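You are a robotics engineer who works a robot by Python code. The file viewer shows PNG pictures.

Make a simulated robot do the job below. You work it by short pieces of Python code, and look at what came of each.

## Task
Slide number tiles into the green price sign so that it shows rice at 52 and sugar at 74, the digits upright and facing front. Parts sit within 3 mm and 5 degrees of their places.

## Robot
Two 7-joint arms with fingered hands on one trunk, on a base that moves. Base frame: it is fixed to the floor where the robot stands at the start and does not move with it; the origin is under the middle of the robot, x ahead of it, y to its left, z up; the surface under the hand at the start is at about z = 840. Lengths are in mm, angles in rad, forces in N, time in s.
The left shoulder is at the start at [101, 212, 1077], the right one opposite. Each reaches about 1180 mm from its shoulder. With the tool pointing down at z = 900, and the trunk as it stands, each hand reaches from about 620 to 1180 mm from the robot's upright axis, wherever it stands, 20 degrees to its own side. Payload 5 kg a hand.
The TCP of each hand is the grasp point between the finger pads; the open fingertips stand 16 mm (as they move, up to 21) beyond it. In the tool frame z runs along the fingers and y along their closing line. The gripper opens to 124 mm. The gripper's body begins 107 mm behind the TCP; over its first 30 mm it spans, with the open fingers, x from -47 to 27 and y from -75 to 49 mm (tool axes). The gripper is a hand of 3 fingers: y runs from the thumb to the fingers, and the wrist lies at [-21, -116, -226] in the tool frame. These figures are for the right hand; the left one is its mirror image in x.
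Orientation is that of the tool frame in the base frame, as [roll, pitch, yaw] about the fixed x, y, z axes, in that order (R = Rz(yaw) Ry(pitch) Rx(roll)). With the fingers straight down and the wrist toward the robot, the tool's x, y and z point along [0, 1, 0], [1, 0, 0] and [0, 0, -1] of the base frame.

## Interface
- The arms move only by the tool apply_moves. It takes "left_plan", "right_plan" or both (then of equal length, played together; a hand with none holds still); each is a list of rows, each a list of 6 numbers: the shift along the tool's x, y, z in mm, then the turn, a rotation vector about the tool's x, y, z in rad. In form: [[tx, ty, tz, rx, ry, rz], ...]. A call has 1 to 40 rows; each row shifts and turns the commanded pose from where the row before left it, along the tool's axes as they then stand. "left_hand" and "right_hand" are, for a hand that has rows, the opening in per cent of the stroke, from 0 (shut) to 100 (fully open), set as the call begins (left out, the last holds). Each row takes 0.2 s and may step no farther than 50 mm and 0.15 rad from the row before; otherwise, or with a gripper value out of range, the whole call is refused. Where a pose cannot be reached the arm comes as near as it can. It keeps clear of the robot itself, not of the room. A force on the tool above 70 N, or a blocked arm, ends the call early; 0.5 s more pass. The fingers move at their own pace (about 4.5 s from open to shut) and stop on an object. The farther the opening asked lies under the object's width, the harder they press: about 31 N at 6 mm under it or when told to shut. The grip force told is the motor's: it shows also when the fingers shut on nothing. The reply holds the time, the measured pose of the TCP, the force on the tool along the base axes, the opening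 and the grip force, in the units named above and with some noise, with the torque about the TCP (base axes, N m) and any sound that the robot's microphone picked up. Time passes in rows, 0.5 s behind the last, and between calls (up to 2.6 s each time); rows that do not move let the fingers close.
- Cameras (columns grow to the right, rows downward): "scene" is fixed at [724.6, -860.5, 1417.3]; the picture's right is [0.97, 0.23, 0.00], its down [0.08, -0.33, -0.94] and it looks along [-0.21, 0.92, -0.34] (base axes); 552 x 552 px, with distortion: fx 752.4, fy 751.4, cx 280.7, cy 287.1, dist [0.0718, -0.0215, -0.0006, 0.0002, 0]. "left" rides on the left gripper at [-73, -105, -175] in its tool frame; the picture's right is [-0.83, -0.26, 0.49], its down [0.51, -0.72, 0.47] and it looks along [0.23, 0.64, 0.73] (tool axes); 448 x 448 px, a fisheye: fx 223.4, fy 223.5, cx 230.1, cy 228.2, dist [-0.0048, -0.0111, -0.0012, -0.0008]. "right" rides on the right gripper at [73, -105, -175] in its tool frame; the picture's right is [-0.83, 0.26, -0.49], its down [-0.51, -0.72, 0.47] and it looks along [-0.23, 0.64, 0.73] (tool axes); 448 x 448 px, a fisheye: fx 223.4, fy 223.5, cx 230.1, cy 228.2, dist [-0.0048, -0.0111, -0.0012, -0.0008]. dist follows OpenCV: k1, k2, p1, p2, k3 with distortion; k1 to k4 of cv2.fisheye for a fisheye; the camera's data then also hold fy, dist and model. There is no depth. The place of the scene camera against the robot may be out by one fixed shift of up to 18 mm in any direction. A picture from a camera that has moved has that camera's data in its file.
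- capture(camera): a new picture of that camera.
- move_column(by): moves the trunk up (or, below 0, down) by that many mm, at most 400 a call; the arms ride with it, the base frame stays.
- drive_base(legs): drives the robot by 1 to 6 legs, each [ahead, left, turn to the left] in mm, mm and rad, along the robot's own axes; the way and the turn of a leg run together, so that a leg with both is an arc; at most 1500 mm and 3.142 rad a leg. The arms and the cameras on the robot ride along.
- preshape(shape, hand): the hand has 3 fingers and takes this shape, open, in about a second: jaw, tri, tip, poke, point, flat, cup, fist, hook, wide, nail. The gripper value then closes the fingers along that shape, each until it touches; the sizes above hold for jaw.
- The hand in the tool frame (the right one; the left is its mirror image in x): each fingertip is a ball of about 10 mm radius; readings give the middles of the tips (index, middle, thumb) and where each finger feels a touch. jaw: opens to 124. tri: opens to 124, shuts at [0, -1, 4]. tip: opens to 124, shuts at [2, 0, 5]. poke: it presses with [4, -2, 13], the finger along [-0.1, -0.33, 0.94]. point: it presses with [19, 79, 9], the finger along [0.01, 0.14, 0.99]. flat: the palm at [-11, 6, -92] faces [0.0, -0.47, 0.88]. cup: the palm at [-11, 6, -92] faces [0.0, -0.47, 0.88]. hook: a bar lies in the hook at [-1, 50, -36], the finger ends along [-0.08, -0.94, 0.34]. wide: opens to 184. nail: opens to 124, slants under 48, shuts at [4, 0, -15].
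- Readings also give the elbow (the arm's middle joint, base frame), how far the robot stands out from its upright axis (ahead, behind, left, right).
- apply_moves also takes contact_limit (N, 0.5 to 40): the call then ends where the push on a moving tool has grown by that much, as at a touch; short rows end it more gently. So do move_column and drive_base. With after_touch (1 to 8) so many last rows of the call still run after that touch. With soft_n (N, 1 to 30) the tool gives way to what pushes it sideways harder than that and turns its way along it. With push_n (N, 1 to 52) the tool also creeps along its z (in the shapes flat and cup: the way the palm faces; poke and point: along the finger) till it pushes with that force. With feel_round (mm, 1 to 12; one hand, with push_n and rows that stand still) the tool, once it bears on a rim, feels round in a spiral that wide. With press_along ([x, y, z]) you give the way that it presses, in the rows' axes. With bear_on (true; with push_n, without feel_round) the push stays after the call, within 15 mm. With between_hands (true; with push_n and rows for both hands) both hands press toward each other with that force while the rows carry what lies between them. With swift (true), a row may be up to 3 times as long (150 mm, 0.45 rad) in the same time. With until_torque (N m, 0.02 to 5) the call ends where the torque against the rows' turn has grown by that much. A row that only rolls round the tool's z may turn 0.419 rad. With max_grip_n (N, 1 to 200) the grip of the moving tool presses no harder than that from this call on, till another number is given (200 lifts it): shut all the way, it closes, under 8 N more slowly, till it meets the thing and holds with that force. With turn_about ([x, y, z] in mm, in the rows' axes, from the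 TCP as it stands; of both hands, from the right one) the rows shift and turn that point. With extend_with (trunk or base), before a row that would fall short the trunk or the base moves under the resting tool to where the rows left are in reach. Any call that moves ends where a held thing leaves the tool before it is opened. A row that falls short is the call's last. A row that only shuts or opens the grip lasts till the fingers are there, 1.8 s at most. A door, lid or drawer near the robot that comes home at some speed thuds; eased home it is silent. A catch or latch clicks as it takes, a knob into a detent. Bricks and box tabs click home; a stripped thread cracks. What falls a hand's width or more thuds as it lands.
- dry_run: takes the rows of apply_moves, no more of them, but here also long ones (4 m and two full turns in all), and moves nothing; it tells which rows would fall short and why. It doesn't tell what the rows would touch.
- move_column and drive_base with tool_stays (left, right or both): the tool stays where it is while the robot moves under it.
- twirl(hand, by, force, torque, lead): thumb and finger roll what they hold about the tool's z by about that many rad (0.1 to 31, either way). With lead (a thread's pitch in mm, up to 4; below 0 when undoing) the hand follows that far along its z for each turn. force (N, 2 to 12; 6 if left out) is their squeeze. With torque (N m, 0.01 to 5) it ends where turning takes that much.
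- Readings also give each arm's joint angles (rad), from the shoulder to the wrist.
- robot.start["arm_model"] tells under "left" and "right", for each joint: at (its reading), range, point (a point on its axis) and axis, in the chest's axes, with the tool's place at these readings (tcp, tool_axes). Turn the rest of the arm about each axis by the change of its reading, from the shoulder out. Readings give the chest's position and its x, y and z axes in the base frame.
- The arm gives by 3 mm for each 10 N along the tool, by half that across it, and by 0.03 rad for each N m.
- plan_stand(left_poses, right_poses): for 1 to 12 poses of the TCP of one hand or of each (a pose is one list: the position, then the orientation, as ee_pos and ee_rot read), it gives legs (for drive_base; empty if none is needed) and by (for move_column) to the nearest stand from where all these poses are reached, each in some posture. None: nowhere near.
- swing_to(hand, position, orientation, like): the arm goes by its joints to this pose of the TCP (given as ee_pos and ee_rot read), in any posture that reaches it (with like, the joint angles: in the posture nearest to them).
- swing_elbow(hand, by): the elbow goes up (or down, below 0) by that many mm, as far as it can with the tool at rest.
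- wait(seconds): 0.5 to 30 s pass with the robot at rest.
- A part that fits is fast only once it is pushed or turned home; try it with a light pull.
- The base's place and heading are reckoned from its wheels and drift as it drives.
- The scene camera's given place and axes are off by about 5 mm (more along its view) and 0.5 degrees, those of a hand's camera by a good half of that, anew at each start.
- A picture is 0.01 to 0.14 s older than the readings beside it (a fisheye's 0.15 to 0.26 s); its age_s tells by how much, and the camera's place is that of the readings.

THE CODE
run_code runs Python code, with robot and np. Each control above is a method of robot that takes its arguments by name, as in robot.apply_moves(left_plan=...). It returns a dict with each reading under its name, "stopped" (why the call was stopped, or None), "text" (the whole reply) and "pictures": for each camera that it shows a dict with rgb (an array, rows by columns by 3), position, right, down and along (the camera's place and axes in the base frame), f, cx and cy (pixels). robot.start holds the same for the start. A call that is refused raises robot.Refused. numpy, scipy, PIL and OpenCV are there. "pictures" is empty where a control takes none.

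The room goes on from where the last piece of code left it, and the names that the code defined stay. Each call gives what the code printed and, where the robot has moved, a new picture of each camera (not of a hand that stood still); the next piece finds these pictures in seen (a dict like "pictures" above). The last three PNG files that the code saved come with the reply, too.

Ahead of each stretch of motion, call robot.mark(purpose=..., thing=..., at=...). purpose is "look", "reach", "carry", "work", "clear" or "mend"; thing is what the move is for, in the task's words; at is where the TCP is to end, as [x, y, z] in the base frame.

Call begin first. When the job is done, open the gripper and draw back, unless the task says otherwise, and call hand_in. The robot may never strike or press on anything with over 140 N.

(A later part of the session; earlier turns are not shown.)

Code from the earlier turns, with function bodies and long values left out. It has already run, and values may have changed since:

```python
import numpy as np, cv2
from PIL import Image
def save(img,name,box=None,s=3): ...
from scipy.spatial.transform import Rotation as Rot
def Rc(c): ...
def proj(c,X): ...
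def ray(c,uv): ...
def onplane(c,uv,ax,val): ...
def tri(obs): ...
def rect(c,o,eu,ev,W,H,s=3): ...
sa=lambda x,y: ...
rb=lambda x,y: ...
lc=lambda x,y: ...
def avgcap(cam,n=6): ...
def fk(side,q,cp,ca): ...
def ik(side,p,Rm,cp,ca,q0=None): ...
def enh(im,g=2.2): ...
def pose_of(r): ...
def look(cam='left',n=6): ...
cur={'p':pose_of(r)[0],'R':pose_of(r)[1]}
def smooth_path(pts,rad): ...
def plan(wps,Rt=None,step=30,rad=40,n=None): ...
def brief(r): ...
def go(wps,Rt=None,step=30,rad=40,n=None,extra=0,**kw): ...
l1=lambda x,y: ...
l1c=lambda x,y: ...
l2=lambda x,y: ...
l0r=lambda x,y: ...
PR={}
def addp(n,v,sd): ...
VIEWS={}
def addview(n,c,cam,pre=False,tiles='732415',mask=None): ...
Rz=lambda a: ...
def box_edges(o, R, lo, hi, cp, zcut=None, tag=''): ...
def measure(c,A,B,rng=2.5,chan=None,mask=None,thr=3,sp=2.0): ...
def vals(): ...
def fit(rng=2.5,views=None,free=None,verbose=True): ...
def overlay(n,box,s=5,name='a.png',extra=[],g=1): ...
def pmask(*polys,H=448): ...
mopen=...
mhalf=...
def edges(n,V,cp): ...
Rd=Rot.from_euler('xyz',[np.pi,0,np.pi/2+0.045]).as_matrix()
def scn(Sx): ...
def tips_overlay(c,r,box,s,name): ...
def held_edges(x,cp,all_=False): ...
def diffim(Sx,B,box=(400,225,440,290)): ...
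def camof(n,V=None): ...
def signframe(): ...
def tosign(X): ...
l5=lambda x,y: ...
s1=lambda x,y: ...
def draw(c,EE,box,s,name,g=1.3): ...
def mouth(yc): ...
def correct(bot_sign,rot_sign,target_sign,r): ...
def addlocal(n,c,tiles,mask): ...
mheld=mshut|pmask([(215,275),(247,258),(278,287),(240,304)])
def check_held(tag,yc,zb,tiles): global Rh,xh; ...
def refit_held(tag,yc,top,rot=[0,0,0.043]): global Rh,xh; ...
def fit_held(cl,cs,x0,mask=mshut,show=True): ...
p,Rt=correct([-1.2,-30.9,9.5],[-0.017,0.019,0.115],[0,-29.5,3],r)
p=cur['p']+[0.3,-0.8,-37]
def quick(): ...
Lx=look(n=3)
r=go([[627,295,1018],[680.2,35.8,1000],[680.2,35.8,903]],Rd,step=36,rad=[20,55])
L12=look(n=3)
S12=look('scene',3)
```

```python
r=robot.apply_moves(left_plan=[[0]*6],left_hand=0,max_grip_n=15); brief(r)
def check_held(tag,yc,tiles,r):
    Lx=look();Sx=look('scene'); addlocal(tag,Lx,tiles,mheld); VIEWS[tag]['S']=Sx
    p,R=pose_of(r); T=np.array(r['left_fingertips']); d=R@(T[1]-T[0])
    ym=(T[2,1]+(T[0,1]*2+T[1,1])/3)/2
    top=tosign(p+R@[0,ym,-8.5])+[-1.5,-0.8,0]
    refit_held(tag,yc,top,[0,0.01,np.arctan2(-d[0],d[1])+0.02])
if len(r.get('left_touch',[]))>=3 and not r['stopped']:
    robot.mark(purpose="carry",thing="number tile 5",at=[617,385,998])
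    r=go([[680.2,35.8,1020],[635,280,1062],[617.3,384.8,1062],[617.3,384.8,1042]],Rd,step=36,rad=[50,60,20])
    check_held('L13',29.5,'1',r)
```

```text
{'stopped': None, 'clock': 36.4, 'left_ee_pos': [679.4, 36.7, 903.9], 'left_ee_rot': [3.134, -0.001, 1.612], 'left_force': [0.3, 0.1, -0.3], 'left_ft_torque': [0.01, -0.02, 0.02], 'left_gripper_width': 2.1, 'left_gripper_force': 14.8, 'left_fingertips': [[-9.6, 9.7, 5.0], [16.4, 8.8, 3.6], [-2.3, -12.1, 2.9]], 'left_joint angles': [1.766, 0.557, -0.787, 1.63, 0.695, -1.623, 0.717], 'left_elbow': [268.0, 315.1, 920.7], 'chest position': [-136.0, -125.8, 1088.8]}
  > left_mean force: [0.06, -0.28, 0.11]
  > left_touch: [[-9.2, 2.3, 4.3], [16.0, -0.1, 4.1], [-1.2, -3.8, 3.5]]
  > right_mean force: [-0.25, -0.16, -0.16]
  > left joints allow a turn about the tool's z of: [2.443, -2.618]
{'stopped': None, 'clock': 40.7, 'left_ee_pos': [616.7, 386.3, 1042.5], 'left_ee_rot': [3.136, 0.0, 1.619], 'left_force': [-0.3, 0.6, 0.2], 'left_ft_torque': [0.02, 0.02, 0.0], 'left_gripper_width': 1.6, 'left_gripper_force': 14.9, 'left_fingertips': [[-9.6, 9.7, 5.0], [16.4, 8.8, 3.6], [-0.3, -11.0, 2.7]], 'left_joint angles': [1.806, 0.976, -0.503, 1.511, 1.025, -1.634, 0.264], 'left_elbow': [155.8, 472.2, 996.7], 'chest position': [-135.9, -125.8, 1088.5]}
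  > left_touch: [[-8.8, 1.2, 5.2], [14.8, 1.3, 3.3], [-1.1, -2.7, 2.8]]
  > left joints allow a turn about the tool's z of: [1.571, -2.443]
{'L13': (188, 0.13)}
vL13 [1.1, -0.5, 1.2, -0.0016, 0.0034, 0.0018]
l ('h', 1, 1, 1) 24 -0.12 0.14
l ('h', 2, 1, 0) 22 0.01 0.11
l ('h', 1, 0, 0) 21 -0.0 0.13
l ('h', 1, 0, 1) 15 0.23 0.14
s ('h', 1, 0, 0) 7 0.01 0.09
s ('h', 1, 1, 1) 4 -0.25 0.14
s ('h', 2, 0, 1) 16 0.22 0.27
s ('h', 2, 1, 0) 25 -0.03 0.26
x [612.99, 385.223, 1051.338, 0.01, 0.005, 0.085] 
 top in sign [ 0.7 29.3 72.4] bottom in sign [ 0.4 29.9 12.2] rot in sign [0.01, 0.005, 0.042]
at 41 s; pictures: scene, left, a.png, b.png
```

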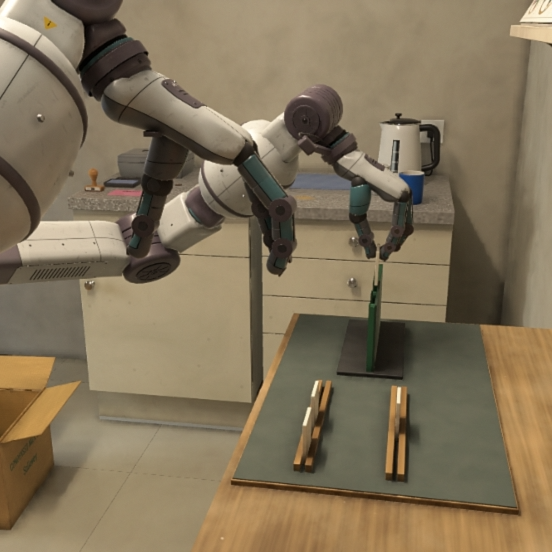

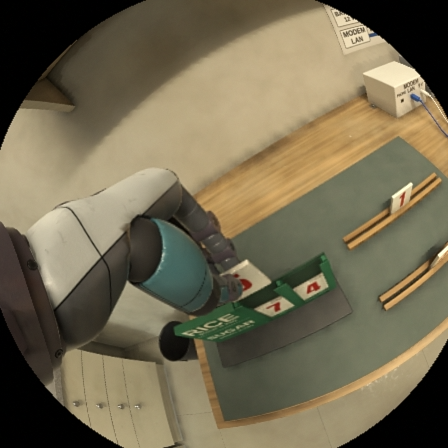

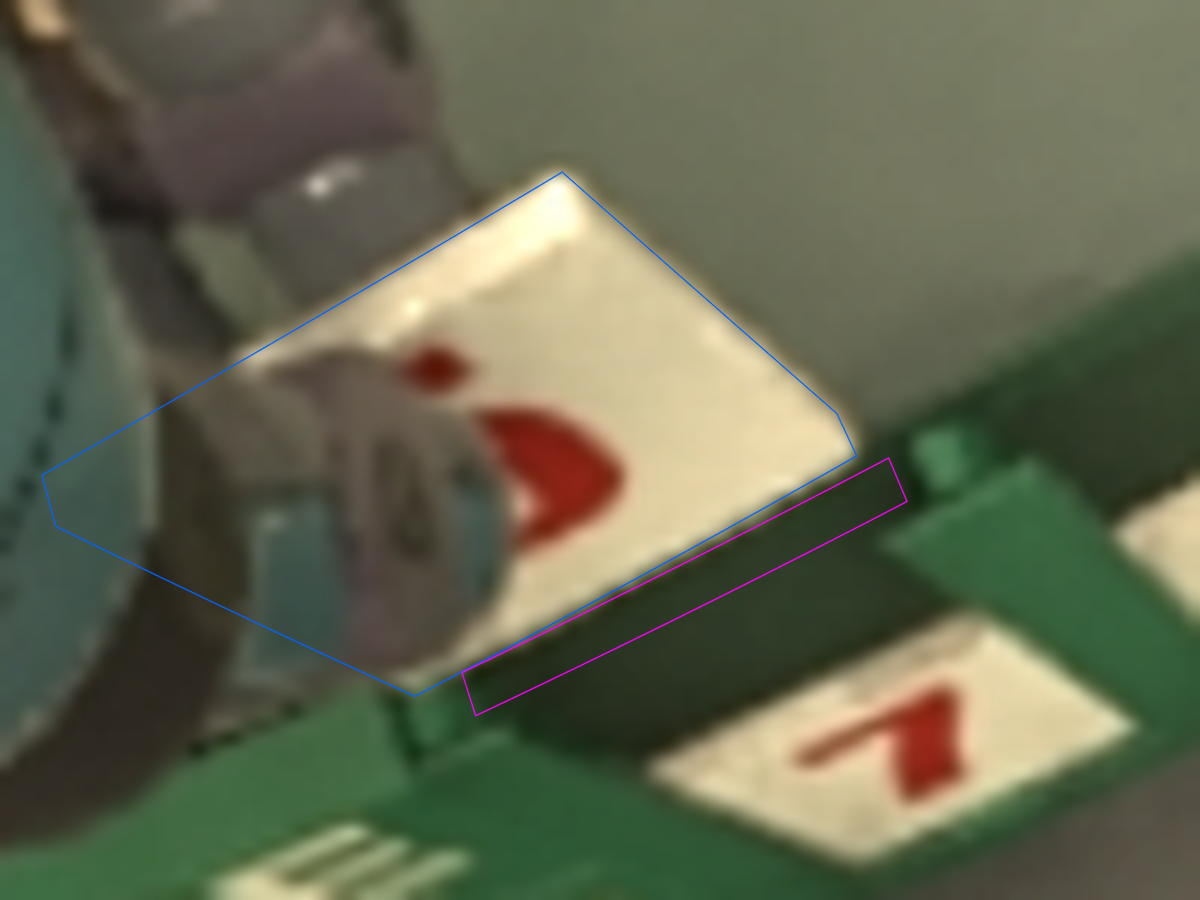

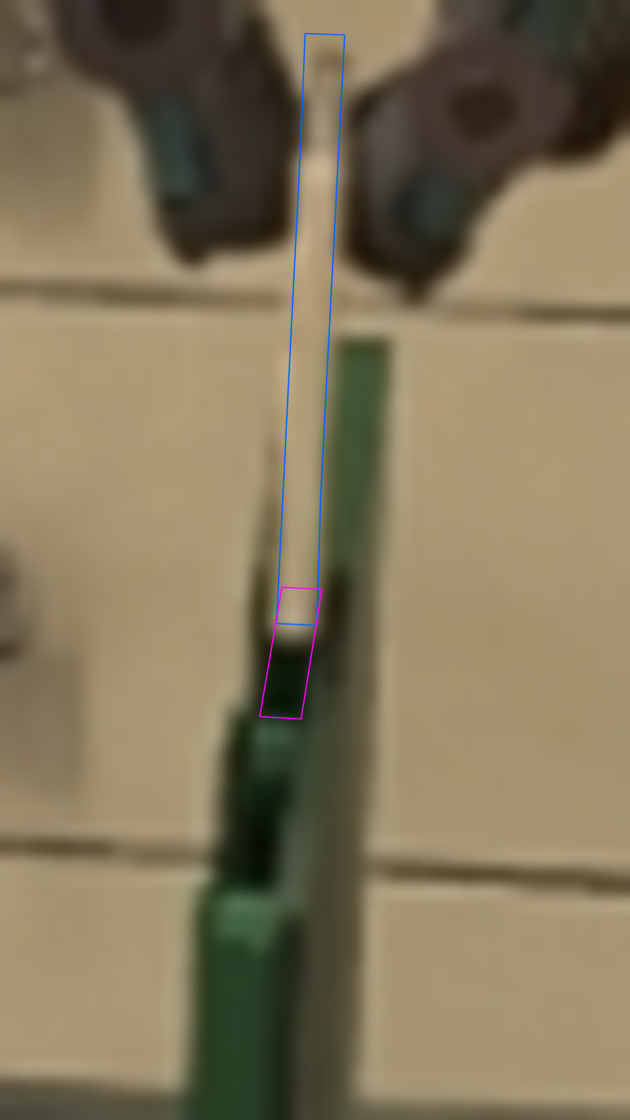

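```python
def insert(bot,rot,yc,zend,thing):
    p,Rt=correct(bot,rot,[0,yc,3],None)
    robot.mark(purpose="carry",thing=thing,at=[float(p[0]),float(p[1]),zend])
    rows=[];Rk=cur['R'];rv=Rot.from_matrix(Rk.T@Rt).as_rotvec(); d=p-cur['p']
    for a_,b_ in ((.4,.2),(.4,.35),(.2,.45)):
        rows.append([float(v) for v in np.r_[Rk.T@(d*[a_,a_,b_]),rv*a_]]); Rk=Rk@Rot.from_rotvec(rv*a_).as_matrix()
    w=np.array([3,4,5,5,5,5,5,3.5,1.5]); w=w/w.sum()
    for k in w: rows.append([float(v) for v in np.r_[Rk.T@[0,0,(zend-p[2])*k],0,0,0]])
    r=robot.apply_moves(left_plan=rows,contact_limit=4)
    if r['stopped']: cur['p'],cur['R']=pose_of(r)
    else: cur['p'],cur['R']=np.array([p[0],p[1],zend]),Rt
    brief(r); return r
r=insert([0.2,30.1,10.5],[0.008,0.005,0.04],29.5,997.0,"number tile 5")
_=quick()
```

```text
{'stopped': None, 'clock': 43.5, 'left_ee_pos': [615.4, 385.2, 996.5], 'left_ee_rot': [3.132, 0.011, 1.579], 'left_force': [0.1, 0.6, -0.3], 'left_ft_torque': [0.01, 0.0, -0.02], 'left_gripper_width': 1.0, 'left_gripper_force': 14.8, 'left_fingertips': [[-9.6, 9.7, 5.0], [16.4, 8.8, 3.6], [-0.3, -11.0, 2.7]], 'left_joint angles': [1.705, 0.998, -0.478, 1.541, 1.052, -1.555, 0.241], 'left_elbow': [139.7, 477.6, 971.4], 'chest position': [-136.0, -125.8, 1088.6]}
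  > left_touch: [[-8.7, 1.6, 4.5], [15.8, 1.0, 4.9], [-1.1, -2.9, 4.4]]
  > left joints allow a turn about the tool's z of: [1.745, -2.618]
at 44 s; pictures: scene, left, a.png, b.png
```

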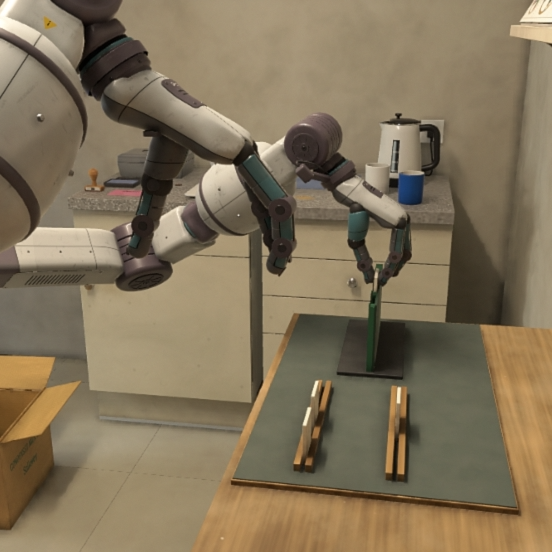

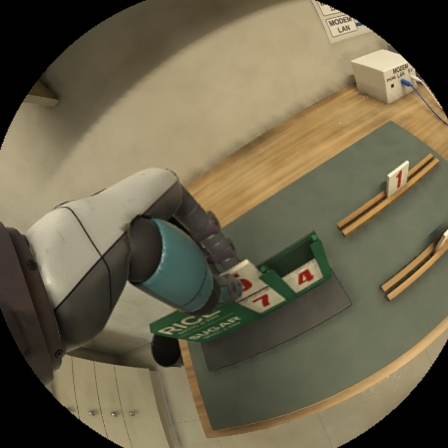

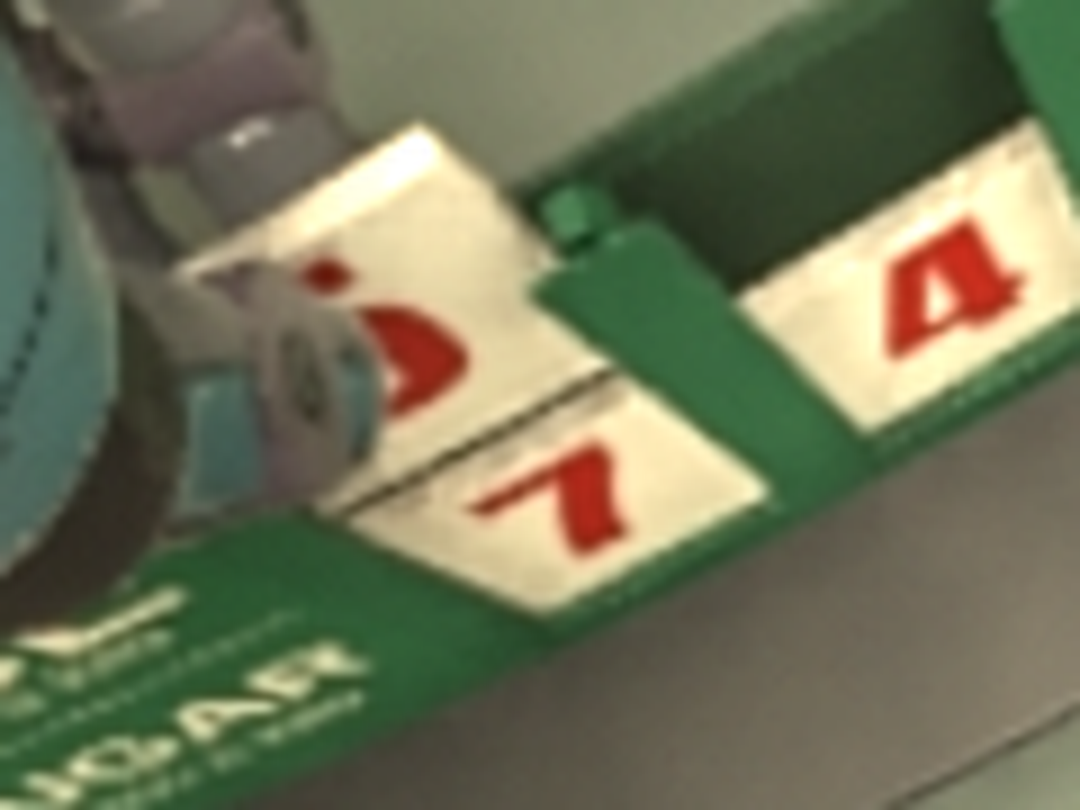

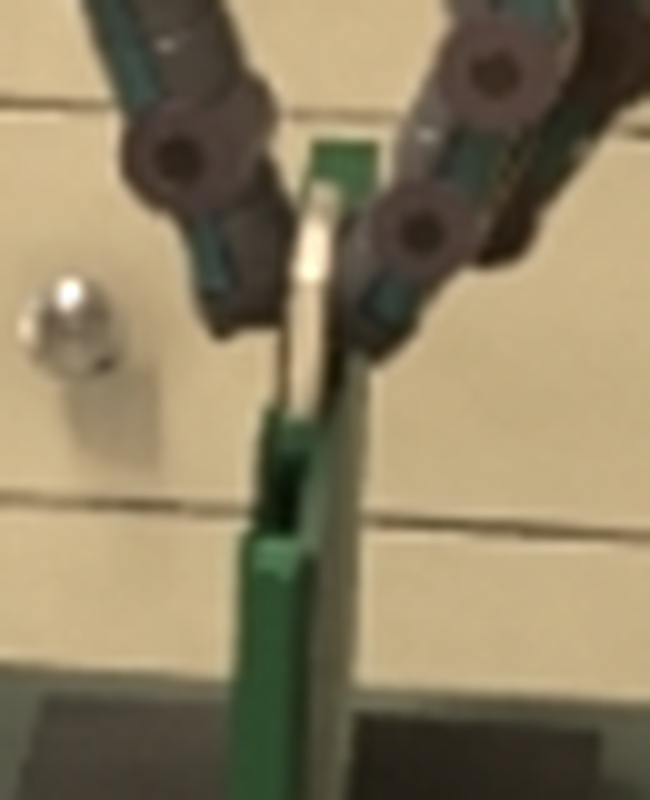

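```python
robot.mark(purpose="clear",thing="number tile 5",at=[float(v) for v in cur['p']])
r=robot.apply_moves(left_plan=[[0]*6],left_hand=24); brief(r)
Lx=look(n=3); save(enh(Lx['rgb'],1.5),'a.png',(200,245,320,335),8)
W=[[617.5,372,1030],[560.4,30.0,990],[560.4,30.0,903]]
dr=robot.dry_run(left_plan=plan(W,Rd,38,[20,55])[0])['text']; print(dr)
if 'every row is in reach' in dr:
    robot.mark(purpose="reach",thing="number tile 2",at=[560,30,903])
    r=go(W,Rd,step=38,rad=[20,55])
    L14=look(n=3);S14=look('scene',3)
    addview('L14',L14,'left',tiles='31',mask=mhalf)
    tips_overlay(scn(S14),r,(262,365,352,465),9,'b.png');tips_overlay(camof('L14'),r,(180,230,280,330),9,'c.png')
```

```text
{'stopped': None, 'clock': 45.1, 'left_ee_pos': [615.4, 385.0, 996.5], 'left_ee_rot': [3.132, 0.011, 1.577], 'left_force': [0.8, 1.3, -1.2], 'left_ft_torque': [0.01, 0.02, 0.01], 'left_gripper_width': 29.7, 'left_gripper_force': 0.0, 'left_fingertips': [[-9.4, 24.4, 5.1], [16.1, 23.2, 4.8], [0.9, -26.4, 3.2]], 'left_joint angles': [1.705, 0.998, -0.478, 1.541, 1.052, -1.555, 0.241], 'left_elbow': [139.7, 477.6, 971.4], 'chest position': [-135.9, -125.8, 1088.6]}
  > left_mean force: [-0.01, 0.12, 0.02]
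  > right_mean force: [0.0, 0.07, 0.08]
  > left joints allow a turn about the tool's z of: [1.745, -2.618]
every row is in reach
left fingertips at the last pose, as now bent (base frame): [[585.0, 22.0, 899.0], [584.0, 47.0, 899.0], [535.0, 29.0, 900.0]]
{'stopped': None, 'clock': 49.2, 'left_ee_pos': [560.5, 30.2, 903.1], 'left_ee_rot': [3.133, 0.006, 1.611], 'left_force': [0.8, 0.8, -0.5], 'left_ft_torque': [-0.03, 0.02, -0.01], 'left_gripper_width': 29.7, 'left_gripper_force': 0.0, 'left_fingertips': [[-9.4, 24.4, 5.1], [16.1, 23.2, 4.8], [0.9, -26.4, 3.2]], 'left_joint angles': [1.709, 0.7, -0.808, 1.981, 0.771, -1.733, 0.918], 'left_elbow': [226.8, 373.6, 915.8], 'chest position': [-135.9, -125.9, 1088.4]}
  > left joints allow a turn about the tool's z of: [3.84, -2.269]
at 49 s; pictures: scene, left, a.png, b.png, c.png
```

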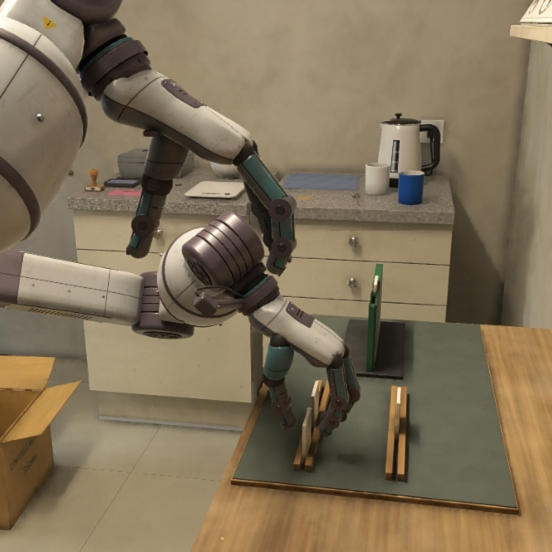

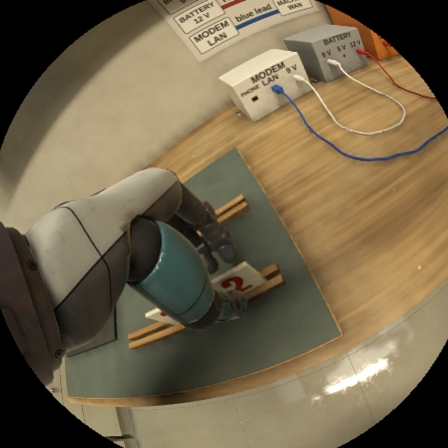

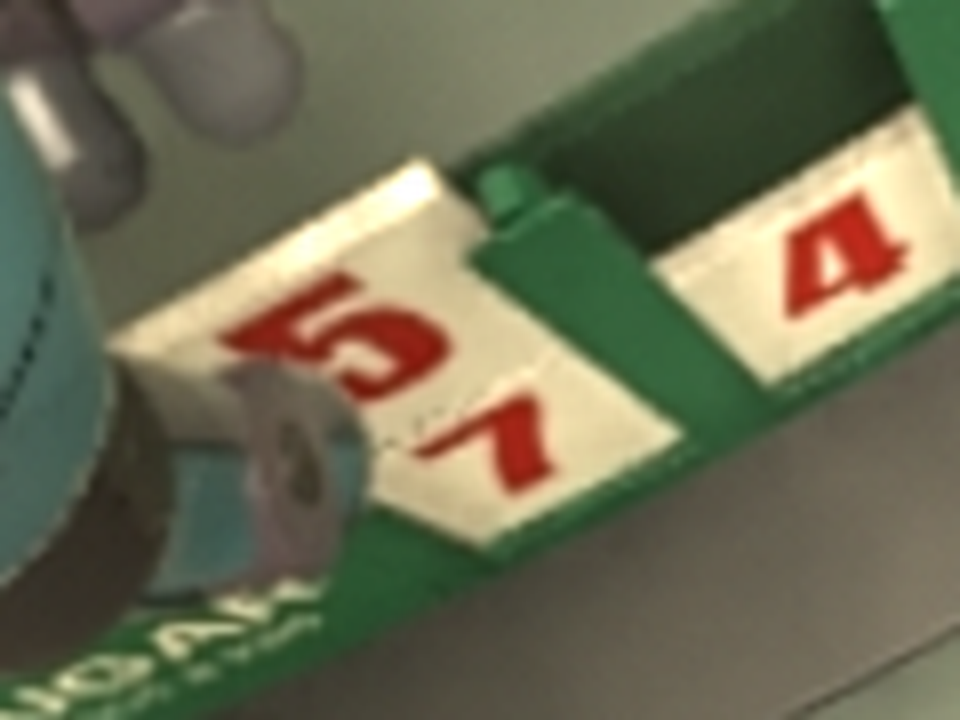

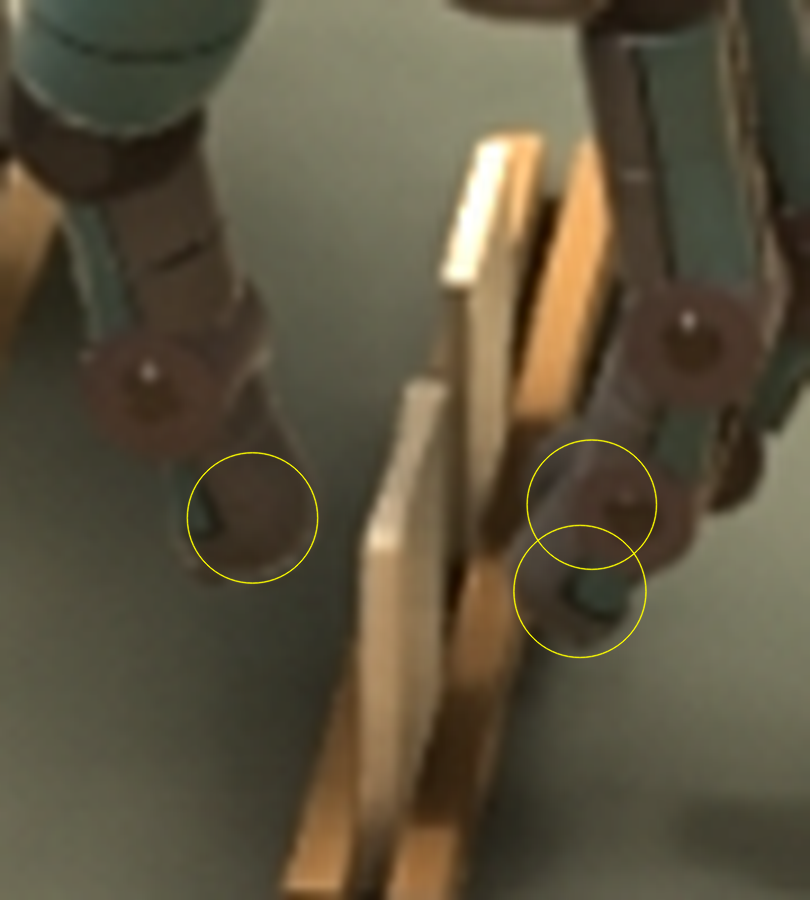

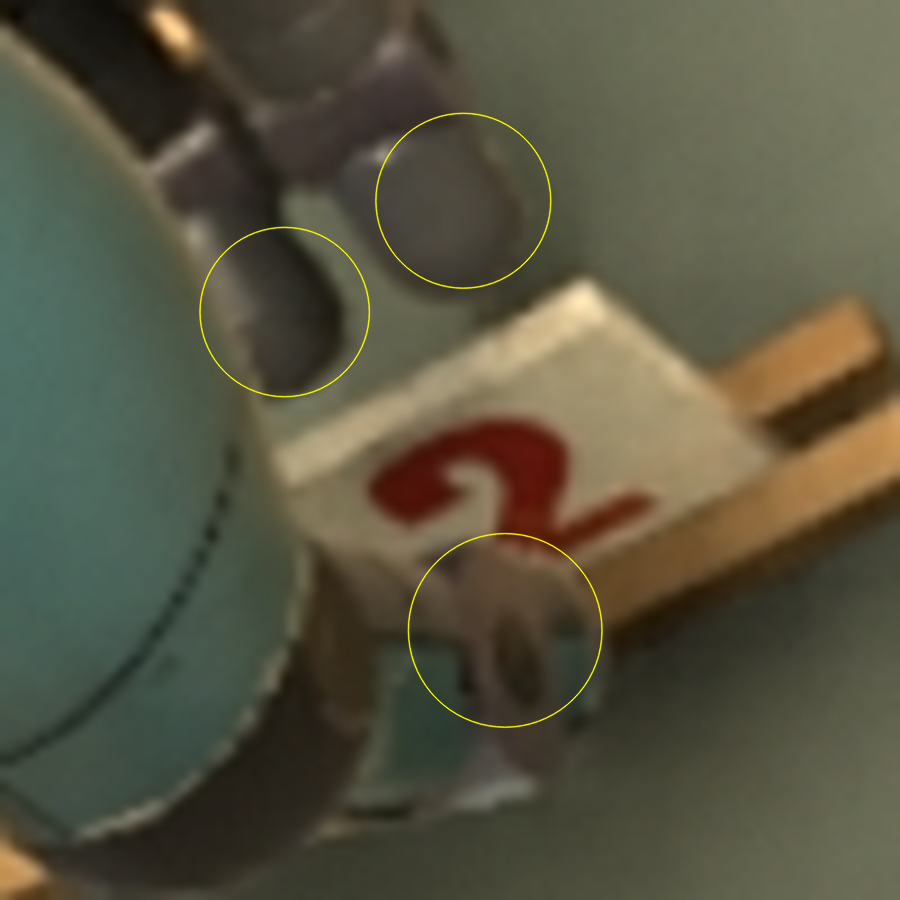

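```python
r=robot.apply_moves(left_plan=[[0]*6],left_hand=0,max_grip_n=15); brief(r)
if len(r.get('left_touch',[]))>=3 and not r['stopped']:
    robot.mark(purpose="carry",thing="number tile 2",at=[619,325,997])
    R2=Rot.from_euler('xyz',[np.pi-0.005,0,np.pi/2+0.02]).as_matrix()
    r=go([[560.4,30.0,1020],[603,240,1062],[619.3,324.3,1062],[619.3,324.3,1042]],R2,step=36,rad=[45,50,20])
    check_held('L15',-29.5,'1',r)
```

```text
{'stopped': None, 'clock': 51.1, 'left_ee_pos': [560.7, 30.3, 903.0], 'left_ee_rot': [3.135, 0.006, 1.612], 'left_force': [0.5, -0.4, 0.7], 'left_ft_torque': [0.0, -0.02, 0.03], 'left_gripper_width': 2.1, 'left_gripper_force': 15.2, 'left_fingertips': [[-7.8, 6.6, 4.8], [16.1, 8.0, 3.6], [-0.3, -12.9, 2.5]], 'left_joint angles': [1.709, 0.702, -0.808, 1.981, 0.77, -1.733, 0.918], 'left_elbow': [226.8, 373.6, 915.8], 'chest position': [-135.9, -125.8, 1088.3]}
  > left_mean force: [0.03, 0.03, 0.19]
  > left_touch: [[-7.7, 0.0, 4.7], [15.2, 0.0, 3.5], [0.4, -4.2, 2.4]]
  > right_mean force: [-0.12, -0.05, 0.01]
  > left joints allow a turn about the tool's z of: [3.84, -2.269]
{'stopped': None, 'clock': 55.2, 'left_ee_pos': [619.0, 323.9, 1043.0], 'left_ee_rot': [3.126, 0.004, 1.592], 'left_force': [-0.5, -1.3, 0.3], 'left_ft_torque': [0.0, -0.04, 0.02], 'left_gripper_width': 2.0, 'left_gripper_force': 15.0, 'left_fingertips': [[-7.8, 6.6, 4.8], [16.1, 8.0, 3.6], [-0.3, -12.9, 2.5]], 'left_joint angles': [1.887, 0.99, -0.668, 1.588, 1.084, -1.585, 0.382], 'left_elbow': [159.0, 472.4, 1017.6], 'chest position': [-135.9, -125.8, 1088.4]}
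  > left_touch: [[-8.4, 0.6, 4.1], [15.8, 0.9, 3.8], [-0.1, -4.7, 2.8]]
  > left joints allow a turn about the tool's z of: [1.92, -2.443]
{'L15': (197, 0.14)}
vL15 [0.7, 2.8, 0.3, -0.0021, -0.0, 0.0009]
l ('h', 1, 1, 1) 22 -0.07 0.14
l ('h', 2, 1, 0) 22 0.0 0.05
l ('h', 1, 0, 0) 19 0.04 0.15
l ('h', 1, 0, 1) 13 0.07 0.12
s ('h', 1, 0, 1) 3 0.06 0.1
s ('h', 1, 1, 0) 7 -0.29 0.62
s ('h', 2, 0, 0) 12 -0.26 0.59
s ('h', 2, 1, 1) 14 -0.2 0.25
x [614.916, 327.065, 1051.839, -0.012, -0.002, -0.018] 
 top in sign [  0.1 -28.8  72.9] bottom in sign [  0.2 -29.6  12.7] rot in sign [-0.013, -0.002, -0.061]
at 55 s; pictures: scene, left, a.png, b.png
```

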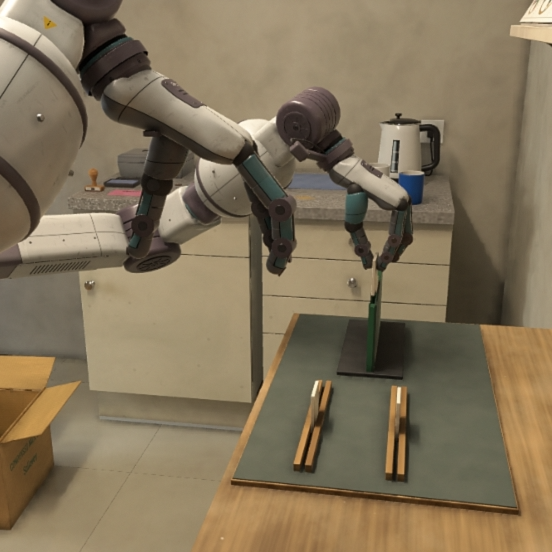

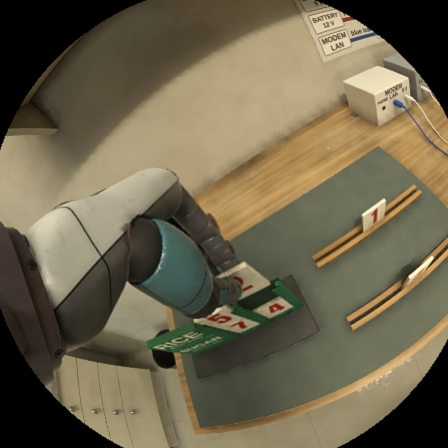

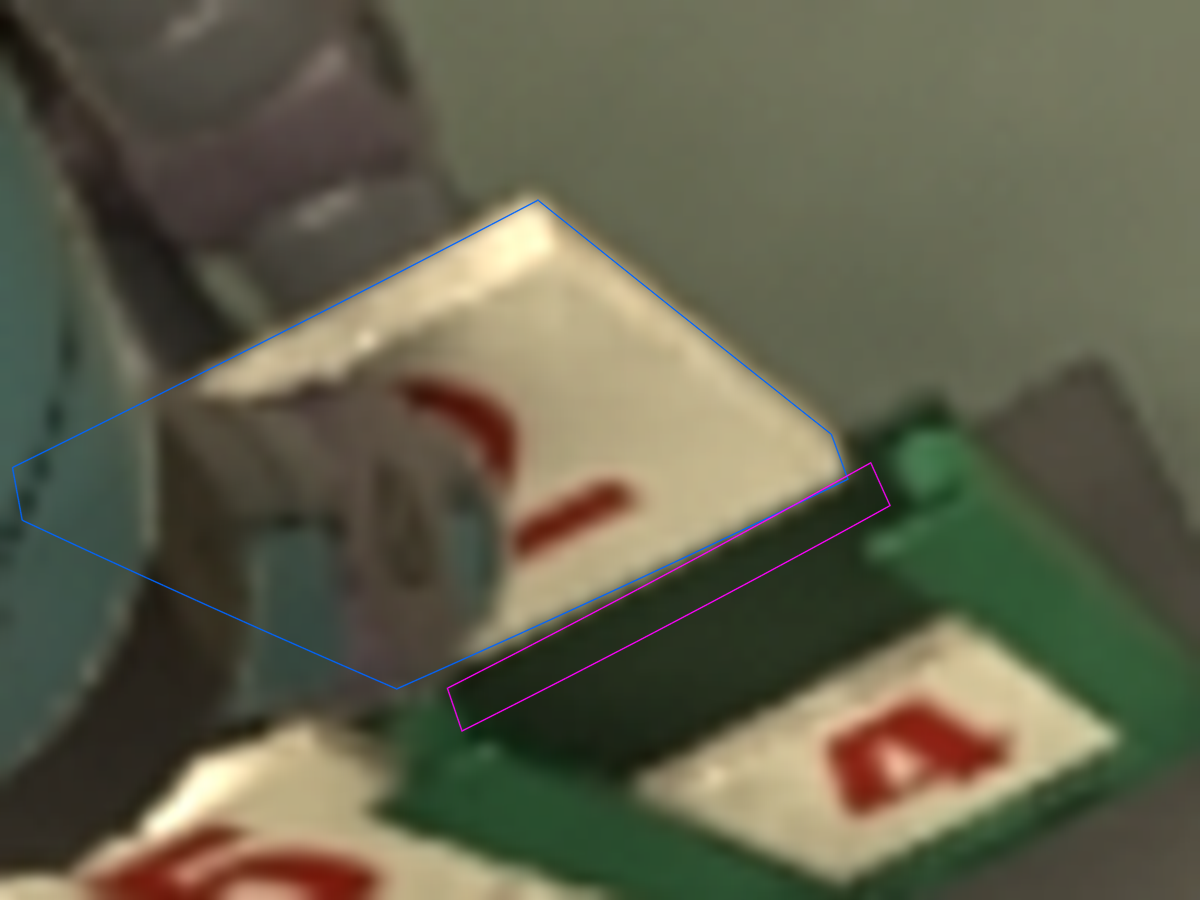

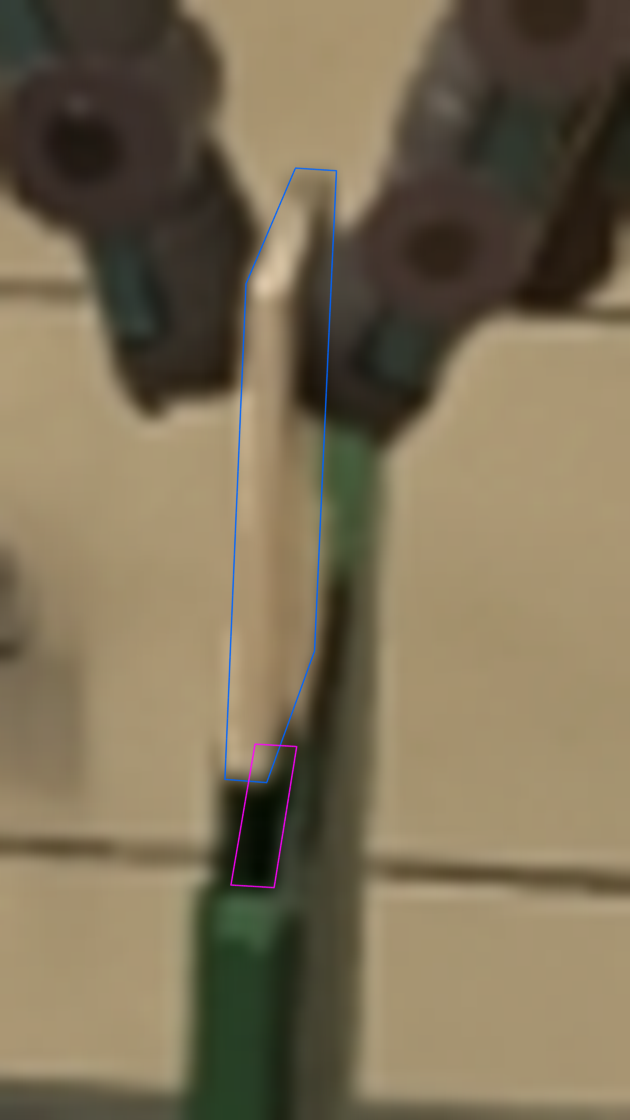

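```python
r=insert([-0.2,-29.6,11.5],[-0.013,0.0,-0.062],-29.5,997.0,"number tile 2")
_=quick()
```

```text
{'stopped': None, 'clock': 57.9, 'left_ee_pos': [619.1, 324.4, 996.5], 'left_ee_rot': [3.127, -0.009, 1.652], 'left_force': [0.3, 0.7, -0.7], 'left_ft_torque': [0.0, 0.0, 0.0], 'left_gripper_width': 1.3, 'left_gripper_force': 15.8, 'left_fingertips': [[-9.8, 6.5, 5.2], [16.1, 7.8, 4.7], [-0.3, -12.9, 2.5]], 'left_joint angles': [1.808, 1.009, -0.675, 1.637, 1.028, -1.546, 0.464], 'left_elbow': [144.1, 476.7, 995.2], 'chest position': [-135.9, -125.8, 1088.4]}
  > left_touch: [[-8.5, 0.3, 5.1], [14.9, 1.6, 4.0], [-0.1, -5.4, 3.5]]
  > left joints allow a turn about the tool's z of: [2.094, -2.618]
at 58 s; pictures: scene, left, a.png, b.png
```

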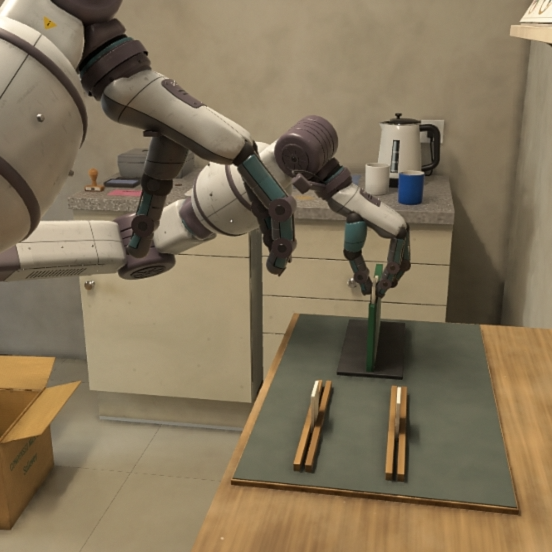

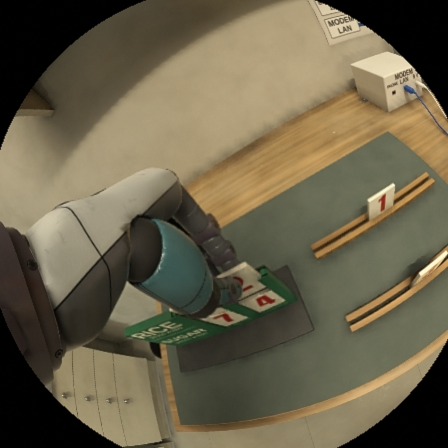

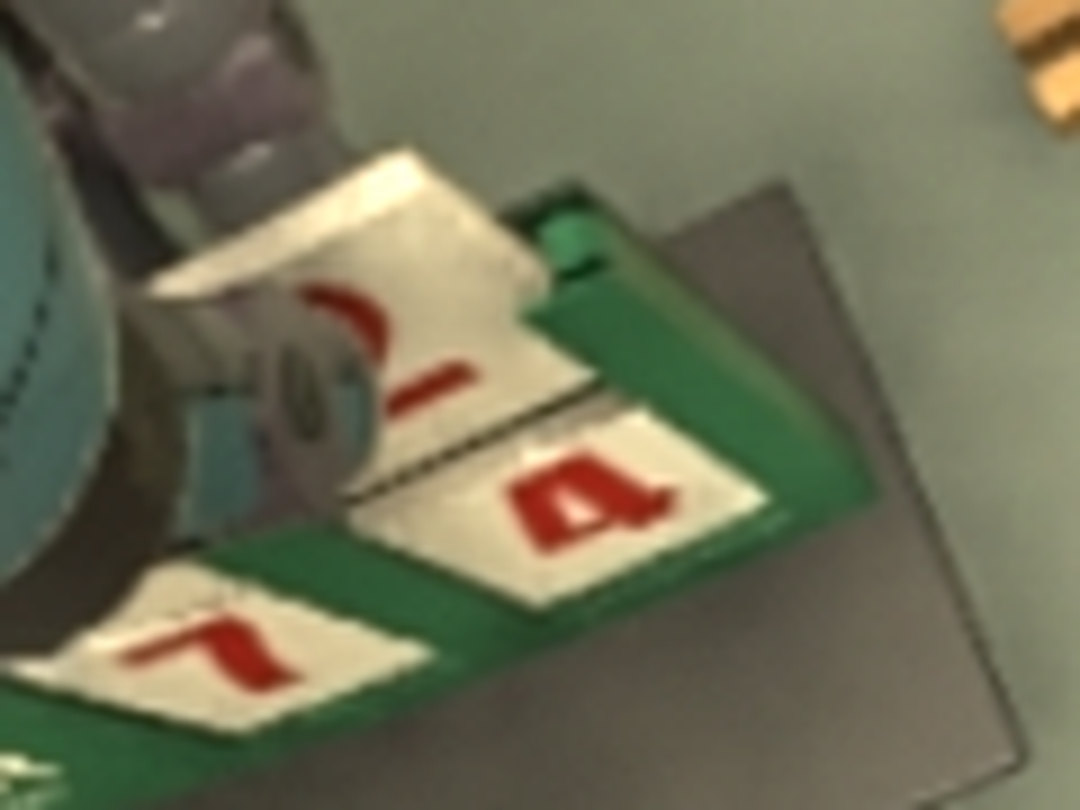

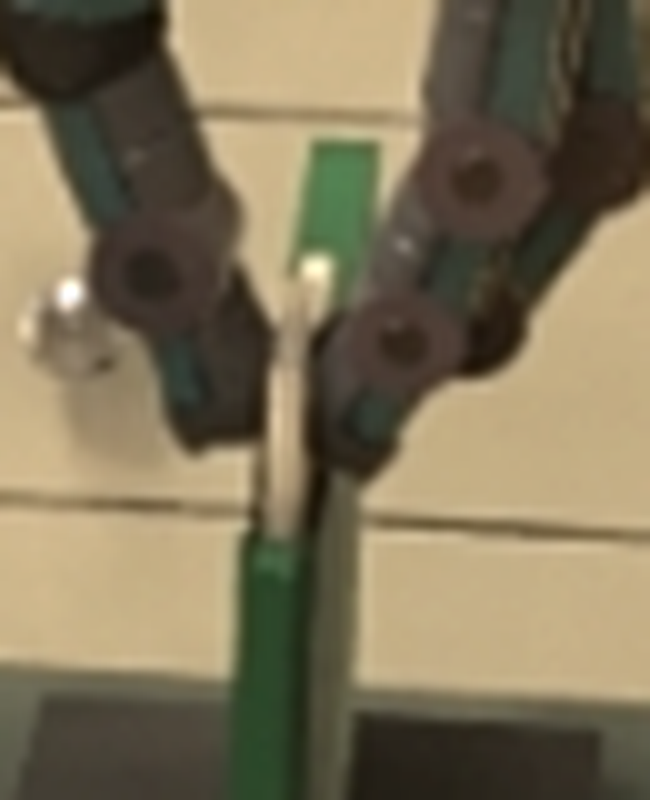

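```python
robot.mark(purpose="clear",thing="number tile 2",at=[470,430,1085])
r=robot.apply_moves(left_plan=[[0]*6],left_hand=24); brief(r)
r=go([[cur['p'][0],cur['p'][1],1060],[470,430,1085]],Rd,step=34,rad=30,left_hand=100)
L16=look();S16=look('scene');R16=look('right')
addlocal('L16',L16,'31',mopen)
o_,R_=signframe(); c=camof('L16')
im=rect(c,o_+R_@[-2.5,175,25],-R_[:,1],[0,0,-1],250,160,5)
for z in (-111.5,-51.5,8.5):
    y=int((25-z)*5); cv2.line(im,(1190,y),(1249,y),(255,0,255),1); cv2.line(im,(855,y),(895,y),(255,0,255),1)
Image.fromarray(enh(im,1.2)).save('a.png')
EE=[]
for yc in (29.5,-29.5):
    for zt in (-51.5,8.5): EE+=held_edges(list(o_+R_@[0,yc,zt])+[0,0,PR['sign'][0][3]],c['position'])
draw(c,EE,(220,170,340,280),10,'b.png')
draw(scn(S16),[e for yc in (29.5,-29.5) for e in held_edges(list(o_+R_@[0,yc,8.5])+[0,0,PR['sign'][0][3]],S16['position'],True) if e[0][1]!=2 and e[0][3]==1]+[e for e in edges('S1',vals(),S16['position']) if e[0][0] in('base','t3','t1')],(285,255,425,490),5,'c.png',1.1)
```

```text
{'stopped': None, 'clock': 59.4, 'left_ee_pos': [619.1, 324.4, 996.8], 'left_ee_rot': [3.127, -0.009, 1.652], 'left_force': [0.2, -0.9, 0.0], 'left_ft_torque': [0.05, 0.0, 0.01], 'left_gripper_width': 31.1, 'left_gripper_force': 0.1, 'left_fingertips': [[-9.0, 24.6, 5.1], [15.5, 23.9, 4.4], [-0.1, -25.8, 3.4]], 'left_joint angles': [1.808, 1.009, -0.675, 1.635, 1.028, -1.546, 0.464], 'left_elbow': [144.1, 476.7, 995.2], 'chest position': [-135.9, -125.8, 1088.4]}
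  > left_mean force: [0.14, -0.03, 0.11]
  > right_mean force: [0.01, 0.24, -0.04]
  > left joints allow a turn about the tool's z of: [2.094, -2.618]
{'stopped': None, 'clock': 62.1, 'left_ee_pos': [469.0, 430.8, 1083.7], 'left_ee_rot': [3.133, 0.004, 1.614], 'left_force': [-0.2, 0.6, -0.3], 'left_ft_torque': [-0.01, 0.0, 0.0], 'left_gripper_width': 118.4, 'left_gripper_force': 0.0, 'left_fingertips': [[-7.9, 69.3, 4.4], [16.4, 71.3, 5.4], [-0.1, -72.2, 1.7]], 'left_joint angles': [1.747, 1.358, -0.511, 1.778, 1.351, -1.571, 0.347], 'left_elbow': [4.1, 548.7, 1056.8], 'chest position': [-136.2, -125.8, 1089.2]}
  > left joints allow a turn about the tool's z of: [1.745, -0.873]
{'L16': (219, 0.13)}
vL16 [-1.0, -0.6, -1.1, 0.002, -0.0011, 0.0006]
at 62 s; pictures: scene, left, a.png, b.png, c.png
```

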